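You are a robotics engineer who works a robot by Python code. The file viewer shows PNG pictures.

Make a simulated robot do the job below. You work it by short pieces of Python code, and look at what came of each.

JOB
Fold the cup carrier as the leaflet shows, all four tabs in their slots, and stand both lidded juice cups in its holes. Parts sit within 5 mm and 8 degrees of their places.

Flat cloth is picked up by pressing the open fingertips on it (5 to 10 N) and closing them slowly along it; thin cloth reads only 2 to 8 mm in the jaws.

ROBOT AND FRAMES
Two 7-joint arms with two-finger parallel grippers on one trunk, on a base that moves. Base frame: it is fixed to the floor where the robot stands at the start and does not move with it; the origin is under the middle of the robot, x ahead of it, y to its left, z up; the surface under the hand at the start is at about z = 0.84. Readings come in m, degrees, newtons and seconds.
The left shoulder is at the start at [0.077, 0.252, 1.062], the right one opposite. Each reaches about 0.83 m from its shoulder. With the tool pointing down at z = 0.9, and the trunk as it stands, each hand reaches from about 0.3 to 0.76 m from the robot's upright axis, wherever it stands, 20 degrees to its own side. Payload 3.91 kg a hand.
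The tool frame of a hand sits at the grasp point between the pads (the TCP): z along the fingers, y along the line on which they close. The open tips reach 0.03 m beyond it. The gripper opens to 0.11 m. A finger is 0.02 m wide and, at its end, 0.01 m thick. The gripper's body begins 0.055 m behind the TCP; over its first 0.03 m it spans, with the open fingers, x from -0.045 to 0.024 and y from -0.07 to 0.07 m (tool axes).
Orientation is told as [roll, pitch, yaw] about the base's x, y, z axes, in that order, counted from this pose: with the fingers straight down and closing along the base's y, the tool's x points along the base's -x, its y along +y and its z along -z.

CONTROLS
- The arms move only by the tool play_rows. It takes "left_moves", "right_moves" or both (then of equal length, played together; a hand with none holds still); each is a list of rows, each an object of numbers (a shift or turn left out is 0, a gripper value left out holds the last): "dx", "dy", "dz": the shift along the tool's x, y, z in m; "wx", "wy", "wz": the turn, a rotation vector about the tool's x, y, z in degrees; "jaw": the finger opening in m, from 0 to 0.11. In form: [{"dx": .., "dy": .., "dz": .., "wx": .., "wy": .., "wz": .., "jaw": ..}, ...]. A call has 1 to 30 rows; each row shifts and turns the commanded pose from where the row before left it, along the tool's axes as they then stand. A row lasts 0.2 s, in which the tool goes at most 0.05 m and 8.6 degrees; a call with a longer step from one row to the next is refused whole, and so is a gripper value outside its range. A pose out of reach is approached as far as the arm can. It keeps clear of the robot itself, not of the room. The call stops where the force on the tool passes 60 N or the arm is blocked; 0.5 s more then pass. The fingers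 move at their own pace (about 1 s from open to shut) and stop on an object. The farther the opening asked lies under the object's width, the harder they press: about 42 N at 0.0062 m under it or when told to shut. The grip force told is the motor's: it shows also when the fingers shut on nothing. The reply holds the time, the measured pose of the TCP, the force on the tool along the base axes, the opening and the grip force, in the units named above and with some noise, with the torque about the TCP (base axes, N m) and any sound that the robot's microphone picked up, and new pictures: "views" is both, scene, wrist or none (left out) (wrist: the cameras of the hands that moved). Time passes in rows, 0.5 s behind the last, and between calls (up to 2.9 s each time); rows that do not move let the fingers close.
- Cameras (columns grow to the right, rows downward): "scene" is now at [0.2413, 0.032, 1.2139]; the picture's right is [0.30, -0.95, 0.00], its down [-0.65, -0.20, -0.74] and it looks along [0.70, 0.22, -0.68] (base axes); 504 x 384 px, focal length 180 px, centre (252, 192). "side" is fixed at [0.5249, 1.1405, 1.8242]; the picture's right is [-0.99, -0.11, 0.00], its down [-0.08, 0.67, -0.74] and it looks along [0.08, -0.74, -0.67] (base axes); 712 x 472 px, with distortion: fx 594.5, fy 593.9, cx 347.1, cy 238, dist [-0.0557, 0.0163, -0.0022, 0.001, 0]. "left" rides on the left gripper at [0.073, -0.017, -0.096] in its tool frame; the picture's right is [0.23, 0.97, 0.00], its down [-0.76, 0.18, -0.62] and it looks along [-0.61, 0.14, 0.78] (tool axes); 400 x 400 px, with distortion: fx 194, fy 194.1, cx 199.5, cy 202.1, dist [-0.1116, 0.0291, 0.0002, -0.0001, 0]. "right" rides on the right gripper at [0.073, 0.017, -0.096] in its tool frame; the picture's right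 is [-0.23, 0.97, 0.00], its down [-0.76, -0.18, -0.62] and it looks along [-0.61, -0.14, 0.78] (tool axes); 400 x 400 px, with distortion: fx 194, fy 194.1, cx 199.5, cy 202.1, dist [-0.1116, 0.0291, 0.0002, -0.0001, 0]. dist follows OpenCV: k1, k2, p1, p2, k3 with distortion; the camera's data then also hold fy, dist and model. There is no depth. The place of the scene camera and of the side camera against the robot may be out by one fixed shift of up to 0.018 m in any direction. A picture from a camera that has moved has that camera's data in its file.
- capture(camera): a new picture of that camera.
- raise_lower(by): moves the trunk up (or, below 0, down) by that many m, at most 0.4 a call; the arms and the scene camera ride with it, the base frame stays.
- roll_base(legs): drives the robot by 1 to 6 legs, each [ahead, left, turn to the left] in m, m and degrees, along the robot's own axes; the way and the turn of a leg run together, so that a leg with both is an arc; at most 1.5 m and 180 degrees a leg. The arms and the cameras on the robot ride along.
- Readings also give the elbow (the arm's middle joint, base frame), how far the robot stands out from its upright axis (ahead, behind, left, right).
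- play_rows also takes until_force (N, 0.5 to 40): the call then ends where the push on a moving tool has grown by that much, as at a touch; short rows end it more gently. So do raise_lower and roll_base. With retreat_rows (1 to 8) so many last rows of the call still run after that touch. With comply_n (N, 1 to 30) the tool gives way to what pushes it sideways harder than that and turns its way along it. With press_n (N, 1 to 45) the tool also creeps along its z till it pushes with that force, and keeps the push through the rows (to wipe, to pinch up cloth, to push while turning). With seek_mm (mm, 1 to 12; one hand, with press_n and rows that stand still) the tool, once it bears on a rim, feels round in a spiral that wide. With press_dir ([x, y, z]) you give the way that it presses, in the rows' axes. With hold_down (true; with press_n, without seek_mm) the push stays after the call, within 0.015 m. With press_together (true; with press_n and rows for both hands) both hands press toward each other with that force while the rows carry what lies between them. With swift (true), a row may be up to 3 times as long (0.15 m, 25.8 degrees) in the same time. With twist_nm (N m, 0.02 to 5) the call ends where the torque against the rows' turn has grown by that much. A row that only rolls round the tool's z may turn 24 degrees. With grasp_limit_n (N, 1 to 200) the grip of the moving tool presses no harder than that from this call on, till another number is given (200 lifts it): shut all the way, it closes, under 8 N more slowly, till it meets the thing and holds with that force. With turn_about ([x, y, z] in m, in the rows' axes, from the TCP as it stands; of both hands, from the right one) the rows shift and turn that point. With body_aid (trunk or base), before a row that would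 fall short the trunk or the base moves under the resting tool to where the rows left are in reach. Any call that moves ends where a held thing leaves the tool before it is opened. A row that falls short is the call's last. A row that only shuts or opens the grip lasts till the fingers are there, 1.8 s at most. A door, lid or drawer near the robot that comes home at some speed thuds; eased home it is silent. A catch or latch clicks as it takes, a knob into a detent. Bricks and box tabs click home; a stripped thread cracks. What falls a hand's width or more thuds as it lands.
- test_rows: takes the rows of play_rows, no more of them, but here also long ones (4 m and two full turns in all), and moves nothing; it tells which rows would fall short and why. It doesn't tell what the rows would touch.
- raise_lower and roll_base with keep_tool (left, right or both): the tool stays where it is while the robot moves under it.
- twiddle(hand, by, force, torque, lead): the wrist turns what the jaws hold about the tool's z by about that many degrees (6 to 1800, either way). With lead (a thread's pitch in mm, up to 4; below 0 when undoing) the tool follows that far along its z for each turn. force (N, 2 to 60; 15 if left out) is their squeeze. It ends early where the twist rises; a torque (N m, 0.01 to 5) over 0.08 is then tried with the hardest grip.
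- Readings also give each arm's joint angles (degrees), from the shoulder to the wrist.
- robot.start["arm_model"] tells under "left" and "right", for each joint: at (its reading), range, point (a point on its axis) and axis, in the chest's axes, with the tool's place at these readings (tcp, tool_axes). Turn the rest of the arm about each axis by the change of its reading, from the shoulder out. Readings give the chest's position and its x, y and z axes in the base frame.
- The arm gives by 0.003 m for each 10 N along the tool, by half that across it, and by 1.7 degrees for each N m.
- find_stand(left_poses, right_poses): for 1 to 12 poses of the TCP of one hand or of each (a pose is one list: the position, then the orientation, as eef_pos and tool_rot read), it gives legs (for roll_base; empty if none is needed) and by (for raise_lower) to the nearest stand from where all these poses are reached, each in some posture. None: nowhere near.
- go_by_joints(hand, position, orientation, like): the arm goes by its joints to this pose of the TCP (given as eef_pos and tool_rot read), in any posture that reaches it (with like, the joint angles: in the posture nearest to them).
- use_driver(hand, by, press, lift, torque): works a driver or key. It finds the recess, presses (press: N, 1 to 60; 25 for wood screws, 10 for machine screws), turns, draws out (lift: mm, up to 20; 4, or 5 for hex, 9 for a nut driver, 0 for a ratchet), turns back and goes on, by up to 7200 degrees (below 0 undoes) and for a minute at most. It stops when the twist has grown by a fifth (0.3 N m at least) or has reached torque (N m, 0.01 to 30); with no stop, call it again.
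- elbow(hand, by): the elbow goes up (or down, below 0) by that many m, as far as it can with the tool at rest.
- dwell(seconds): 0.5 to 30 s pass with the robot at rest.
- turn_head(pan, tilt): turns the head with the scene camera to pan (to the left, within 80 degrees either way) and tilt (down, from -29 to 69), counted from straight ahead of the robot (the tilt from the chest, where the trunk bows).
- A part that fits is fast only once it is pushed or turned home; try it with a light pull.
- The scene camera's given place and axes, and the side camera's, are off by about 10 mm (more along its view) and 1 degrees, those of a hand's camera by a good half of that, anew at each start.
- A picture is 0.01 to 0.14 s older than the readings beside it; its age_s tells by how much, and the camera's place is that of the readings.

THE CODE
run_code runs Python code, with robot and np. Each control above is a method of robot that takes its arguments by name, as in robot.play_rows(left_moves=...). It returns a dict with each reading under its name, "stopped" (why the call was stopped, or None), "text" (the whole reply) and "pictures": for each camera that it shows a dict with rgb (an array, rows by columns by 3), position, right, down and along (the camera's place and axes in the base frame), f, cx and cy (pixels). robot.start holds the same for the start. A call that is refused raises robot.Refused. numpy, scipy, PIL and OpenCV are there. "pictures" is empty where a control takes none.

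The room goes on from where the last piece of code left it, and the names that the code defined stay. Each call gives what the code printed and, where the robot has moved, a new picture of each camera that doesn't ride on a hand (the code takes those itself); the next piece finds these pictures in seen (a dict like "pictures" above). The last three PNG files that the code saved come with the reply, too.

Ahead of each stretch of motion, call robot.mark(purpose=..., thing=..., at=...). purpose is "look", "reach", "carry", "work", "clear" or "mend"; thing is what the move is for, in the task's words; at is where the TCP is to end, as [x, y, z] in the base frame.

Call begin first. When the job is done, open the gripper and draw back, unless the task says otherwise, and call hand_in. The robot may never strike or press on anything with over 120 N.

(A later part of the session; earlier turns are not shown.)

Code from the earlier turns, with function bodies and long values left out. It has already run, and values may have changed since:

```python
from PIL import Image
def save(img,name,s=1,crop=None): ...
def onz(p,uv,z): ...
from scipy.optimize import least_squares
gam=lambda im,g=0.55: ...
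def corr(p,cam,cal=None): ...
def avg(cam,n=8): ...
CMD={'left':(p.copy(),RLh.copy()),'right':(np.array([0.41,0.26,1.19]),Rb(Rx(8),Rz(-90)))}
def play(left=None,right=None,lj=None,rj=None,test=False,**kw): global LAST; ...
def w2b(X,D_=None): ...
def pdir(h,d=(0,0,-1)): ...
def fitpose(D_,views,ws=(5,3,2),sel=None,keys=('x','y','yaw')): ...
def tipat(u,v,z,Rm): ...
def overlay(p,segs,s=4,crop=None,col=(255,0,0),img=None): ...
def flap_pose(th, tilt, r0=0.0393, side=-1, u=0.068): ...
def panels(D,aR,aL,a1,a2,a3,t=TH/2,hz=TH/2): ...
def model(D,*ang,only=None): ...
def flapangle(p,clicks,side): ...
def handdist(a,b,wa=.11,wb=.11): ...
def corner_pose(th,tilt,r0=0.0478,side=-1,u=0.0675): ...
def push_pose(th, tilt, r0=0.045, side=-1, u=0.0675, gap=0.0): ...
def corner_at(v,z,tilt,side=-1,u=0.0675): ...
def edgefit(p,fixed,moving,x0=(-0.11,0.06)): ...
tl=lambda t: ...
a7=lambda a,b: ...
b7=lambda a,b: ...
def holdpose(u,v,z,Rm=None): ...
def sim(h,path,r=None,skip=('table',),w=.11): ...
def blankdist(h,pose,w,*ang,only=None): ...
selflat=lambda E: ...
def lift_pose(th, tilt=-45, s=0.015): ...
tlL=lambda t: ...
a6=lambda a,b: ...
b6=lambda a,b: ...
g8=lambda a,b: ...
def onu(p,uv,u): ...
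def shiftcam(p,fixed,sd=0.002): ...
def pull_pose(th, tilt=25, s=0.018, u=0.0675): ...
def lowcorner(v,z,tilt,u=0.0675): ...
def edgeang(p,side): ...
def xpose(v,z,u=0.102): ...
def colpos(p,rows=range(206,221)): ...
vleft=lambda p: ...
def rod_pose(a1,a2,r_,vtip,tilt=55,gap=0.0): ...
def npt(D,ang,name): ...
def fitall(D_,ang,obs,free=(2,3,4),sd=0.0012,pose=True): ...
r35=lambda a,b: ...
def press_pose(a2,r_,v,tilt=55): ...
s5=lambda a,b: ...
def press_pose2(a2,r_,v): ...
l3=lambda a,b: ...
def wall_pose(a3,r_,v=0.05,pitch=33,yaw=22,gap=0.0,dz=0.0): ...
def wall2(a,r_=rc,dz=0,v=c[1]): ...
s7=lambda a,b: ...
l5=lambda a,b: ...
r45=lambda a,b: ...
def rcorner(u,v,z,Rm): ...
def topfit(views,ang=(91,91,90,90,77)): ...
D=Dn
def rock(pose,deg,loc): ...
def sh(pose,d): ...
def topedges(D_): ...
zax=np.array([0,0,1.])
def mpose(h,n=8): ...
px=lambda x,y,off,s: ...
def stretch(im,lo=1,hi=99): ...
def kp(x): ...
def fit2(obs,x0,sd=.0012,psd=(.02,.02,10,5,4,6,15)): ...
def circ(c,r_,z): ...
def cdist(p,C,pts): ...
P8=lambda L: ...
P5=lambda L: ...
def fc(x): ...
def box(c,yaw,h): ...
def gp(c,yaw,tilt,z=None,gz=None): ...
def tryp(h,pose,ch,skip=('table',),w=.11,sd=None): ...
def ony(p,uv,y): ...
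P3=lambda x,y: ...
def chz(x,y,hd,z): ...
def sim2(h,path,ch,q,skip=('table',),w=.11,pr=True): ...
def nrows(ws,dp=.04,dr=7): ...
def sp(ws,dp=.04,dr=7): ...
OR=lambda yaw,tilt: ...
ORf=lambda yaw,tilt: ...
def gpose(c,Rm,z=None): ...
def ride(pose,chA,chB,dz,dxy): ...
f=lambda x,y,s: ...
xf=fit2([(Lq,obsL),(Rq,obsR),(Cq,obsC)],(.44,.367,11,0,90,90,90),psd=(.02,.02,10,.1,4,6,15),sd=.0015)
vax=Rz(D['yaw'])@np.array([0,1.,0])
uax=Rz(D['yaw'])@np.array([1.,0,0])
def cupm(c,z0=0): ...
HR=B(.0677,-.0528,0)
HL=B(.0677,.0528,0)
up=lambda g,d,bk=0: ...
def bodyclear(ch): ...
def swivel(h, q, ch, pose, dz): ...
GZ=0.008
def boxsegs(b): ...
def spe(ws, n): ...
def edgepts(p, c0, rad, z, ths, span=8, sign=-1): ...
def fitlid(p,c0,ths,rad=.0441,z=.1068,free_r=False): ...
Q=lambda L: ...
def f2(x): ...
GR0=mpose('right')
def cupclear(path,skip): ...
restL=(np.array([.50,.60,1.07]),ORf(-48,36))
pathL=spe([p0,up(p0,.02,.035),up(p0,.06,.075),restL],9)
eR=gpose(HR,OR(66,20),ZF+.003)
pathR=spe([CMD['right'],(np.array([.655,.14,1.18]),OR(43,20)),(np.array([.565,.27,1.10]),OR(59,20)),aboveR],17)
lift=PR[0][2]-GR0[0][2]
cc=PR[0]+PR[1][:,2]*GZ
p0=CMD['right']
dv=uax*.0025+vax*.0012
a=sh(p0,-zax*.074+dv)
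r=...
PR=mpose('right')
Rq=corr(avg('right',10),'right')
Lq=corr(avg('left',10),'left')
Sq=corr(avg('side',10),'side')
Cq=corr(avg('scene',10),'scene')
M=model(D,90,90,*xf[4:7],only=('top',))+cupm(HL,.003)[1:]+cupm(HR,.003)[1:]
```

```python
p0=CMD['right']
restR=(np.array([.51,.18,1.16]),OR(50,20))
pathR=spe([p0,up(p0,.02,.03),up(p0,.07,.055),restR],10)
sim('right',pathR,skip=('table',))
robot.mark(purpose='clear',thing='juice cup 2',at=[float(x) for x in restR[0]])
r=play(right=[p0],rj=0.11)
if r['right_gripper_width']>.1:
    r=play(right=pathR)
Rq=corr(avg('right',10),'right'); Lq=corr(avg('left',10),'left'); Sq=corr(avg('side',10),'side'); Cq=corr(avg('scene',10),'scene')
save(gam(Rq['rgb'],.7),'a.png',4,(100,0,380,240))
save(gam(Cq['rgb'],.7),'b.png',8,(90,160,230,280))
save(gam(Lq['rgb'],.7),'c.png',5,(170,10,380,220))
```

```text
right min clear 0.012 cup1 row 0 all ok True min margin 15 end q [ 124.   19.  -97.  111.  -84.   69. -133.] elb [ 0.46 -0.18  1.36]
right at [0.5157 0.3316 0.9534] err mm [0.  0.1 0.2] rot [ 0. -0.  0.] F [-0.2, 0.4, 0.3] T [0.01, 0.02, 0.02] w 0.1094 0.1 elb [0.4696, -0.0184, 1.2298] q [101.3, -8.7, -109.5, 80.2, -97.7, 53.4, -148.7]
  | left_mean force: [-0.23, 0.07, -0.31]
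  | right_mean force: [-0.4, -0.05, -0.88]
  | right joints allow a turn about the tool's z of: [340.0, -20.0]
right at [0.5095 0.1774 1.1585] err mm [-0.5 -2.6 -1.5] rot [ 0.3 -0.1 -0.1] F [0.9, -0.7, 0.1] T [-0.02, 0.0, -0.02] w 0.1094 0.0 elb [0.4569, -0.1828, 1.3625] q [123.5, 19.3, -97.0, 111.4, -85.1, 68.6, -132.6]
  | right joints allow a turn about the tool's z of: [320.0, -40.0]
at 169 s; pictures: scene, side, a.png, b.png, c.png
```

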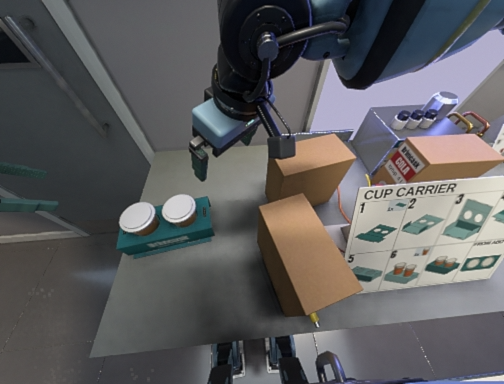

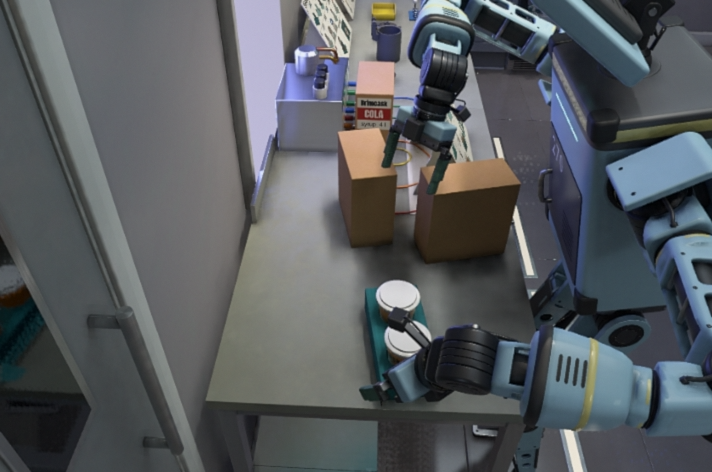

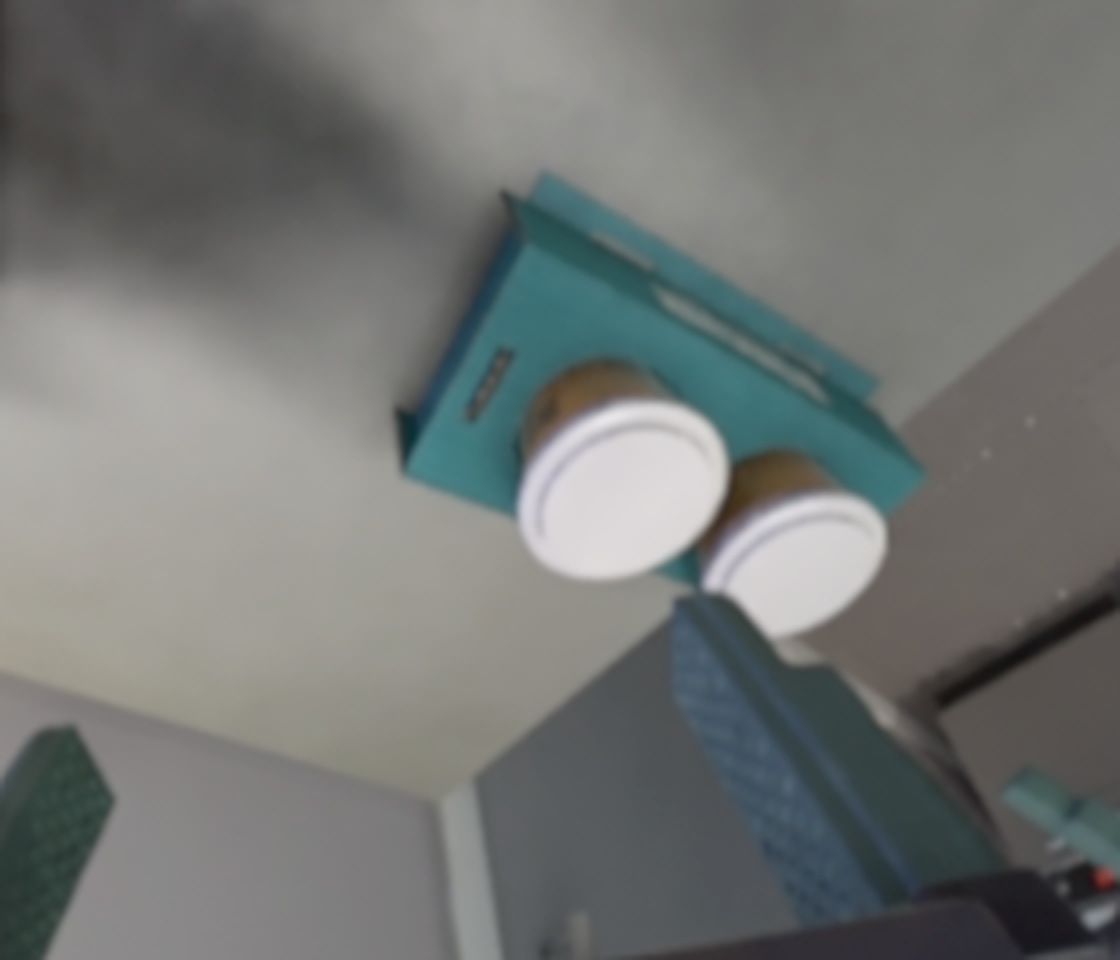

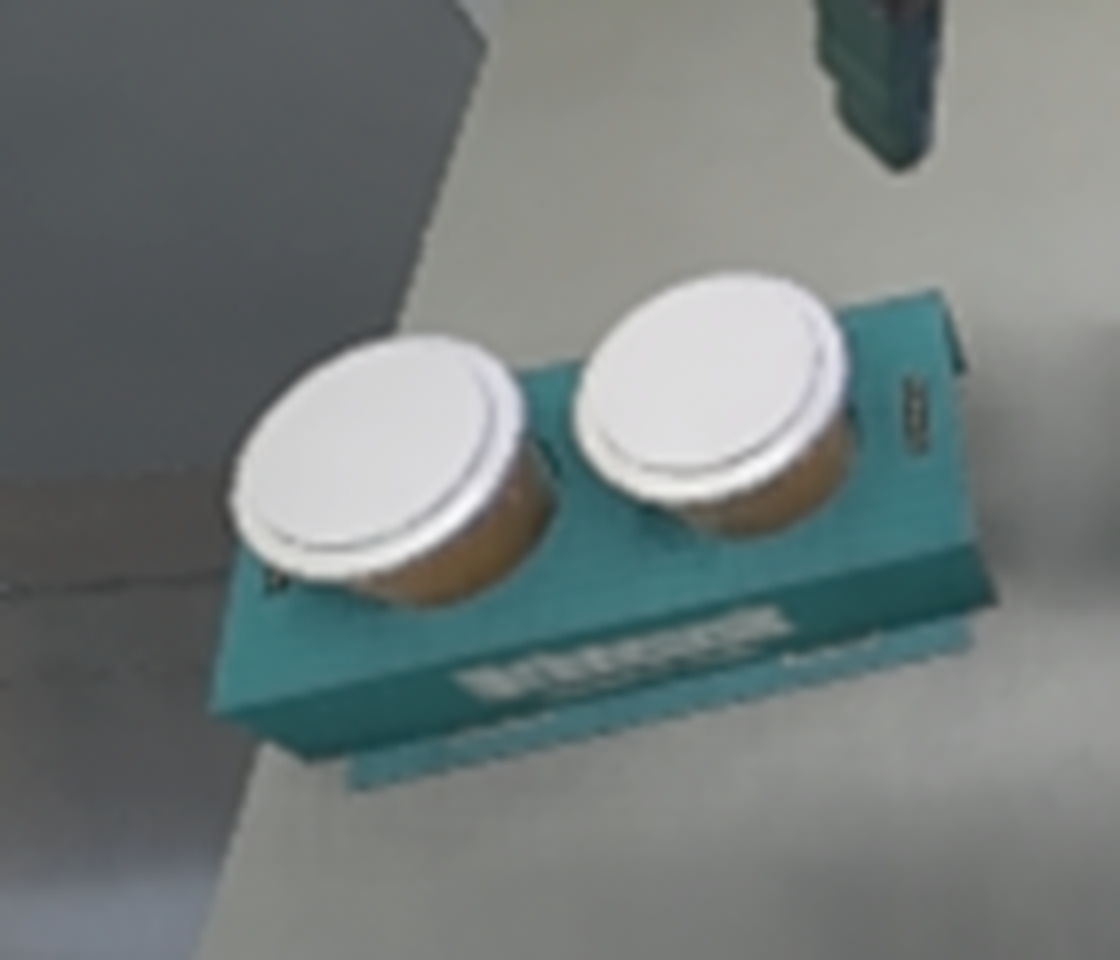

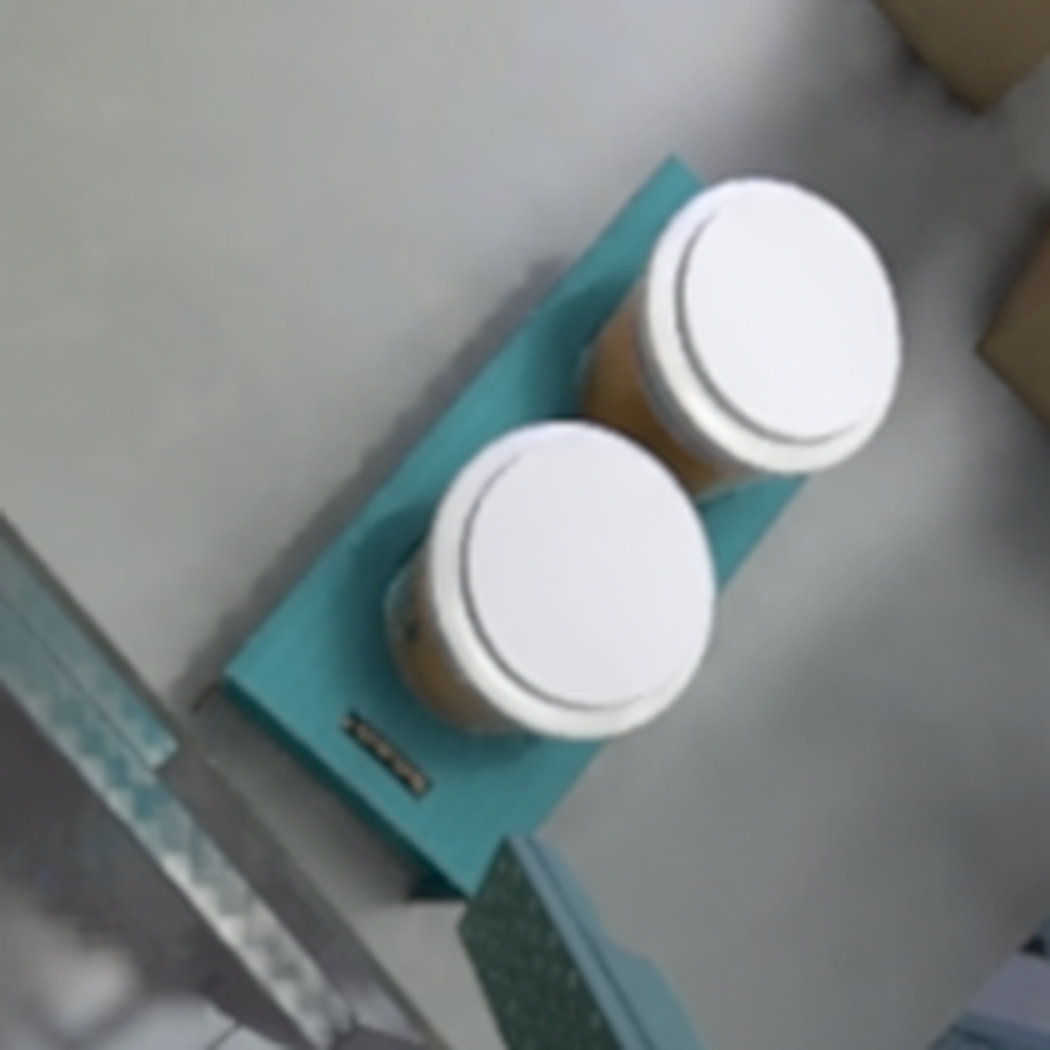

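```python
PRx=lambda x,y:px(x,y,(100,0),4); PCx=lambda x,y:px(x,y,(90,160),8); PLx=lambda x,y:px(x,y,(170,10),5)
obsR={'rearR':PRx(403,472),'frontR':PRx(526,243),'wlowR':PRx(503,191),'lipTR':PRx(543,172),'lipTL':PRx(881,383),'frontL':PRx(928,473)}
obsC={'rearR':PCx(940,290),'frontR':PCx(974,540),'frontL':PCx(208,713),'wlowL':PCx(305,762),'wlowR':PCx(999,603)}
obsL={'rearR':PLx(674,152),'rearL':PLx(222,673)}
xe=fit2([(Lq,obsL),(Rq,obsR),(Cq,obsC)],(D['x'],D['y'],D['yaw'],0,90,90,90),psd=(.02,.02,10,.1,4,6,15),sd=.002)
for nm,H_ in (('left',HL),('right',HR)):
    E={}
    for cam,p in (('L',Lq),('R',Rq),('C',Cq)):
        es=edgepts(p,H_,.0435,.1098,np.radians(np.arange(0,360,10)),span=2.5); th_=np.percentile([e[1] for e in es],35)
        E[cam]=(p,[e[0] for e in es if e[1]>th_])
    s=least_squares(lambda x:np.concatenate([cdist(p,circ(x[:2],.0435,x[2]),e) for p,e in E.values()]),np.r_[H_[:2],.1098],x_scale=.001,loss='soft_l1',f_scale=.3)
    print(nm,'lid centre (u,v) from hole, mm',((w2b(np.r_[s.x[:2],0])-w2b(H_))[:2]*1000).round(1),'rim height',s.x[2].round(4),'expected 0.1098')
a=robot.start['pictures']['side']['rgb']; b=Sq['rgb']
save(np.hstack([a[0:300,230:540],b[0:300,230:540]]),'a.png',2.2)
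```

```text
x [ 0.4392  0.3681 12.5958  0.0048 90.118  89.7716 92.8799] sd [0.0013 0.0013 0.1348 0.0993 0.7078 1.0245 0.9117] res [-0.3 -0.1  0.4 -0.   0.1  0.5  0.6 -0.3 -0.4 -0.3 -0.2 -0.2 -0.   0.  -0.   0.5 -0.2 -0.2 -0.5  0.1 -0.1 -0.   0.6  0.  -0.  -0.1]
{'tabL': array([0.0131, 0.06  , 0.0007]), 'wtopL': array([0.0102, 0.1243, 0.0616]), 'rearL': array([0.1217, 0.1243, 0.063 ])}
left lid centre (u,v) from hole, mm [-0.4  1.5] rim height 0.1098 expected 0.1098
right lid centre (u,v) from hole, mm [0.6 1.2] rim height 0.11 expected 0.1098
at 169 s; pictures: a.png
```

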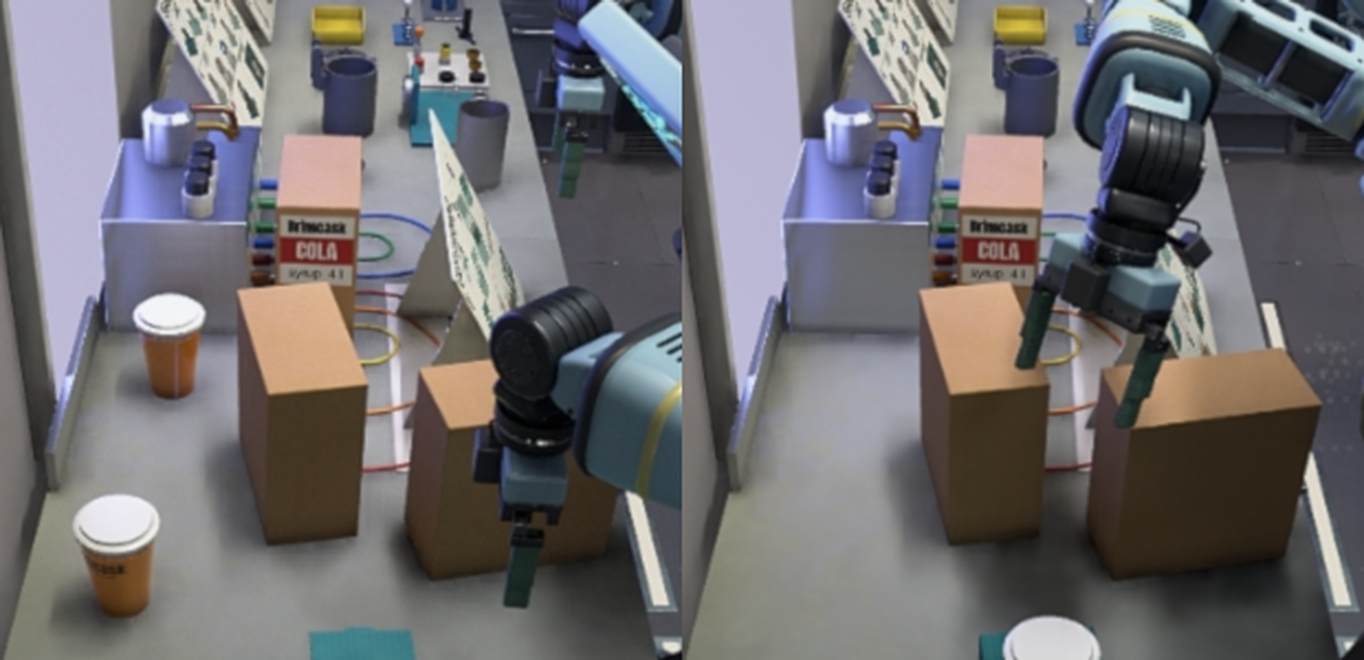

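Request:
hand_in()

```text
Handed in.
```

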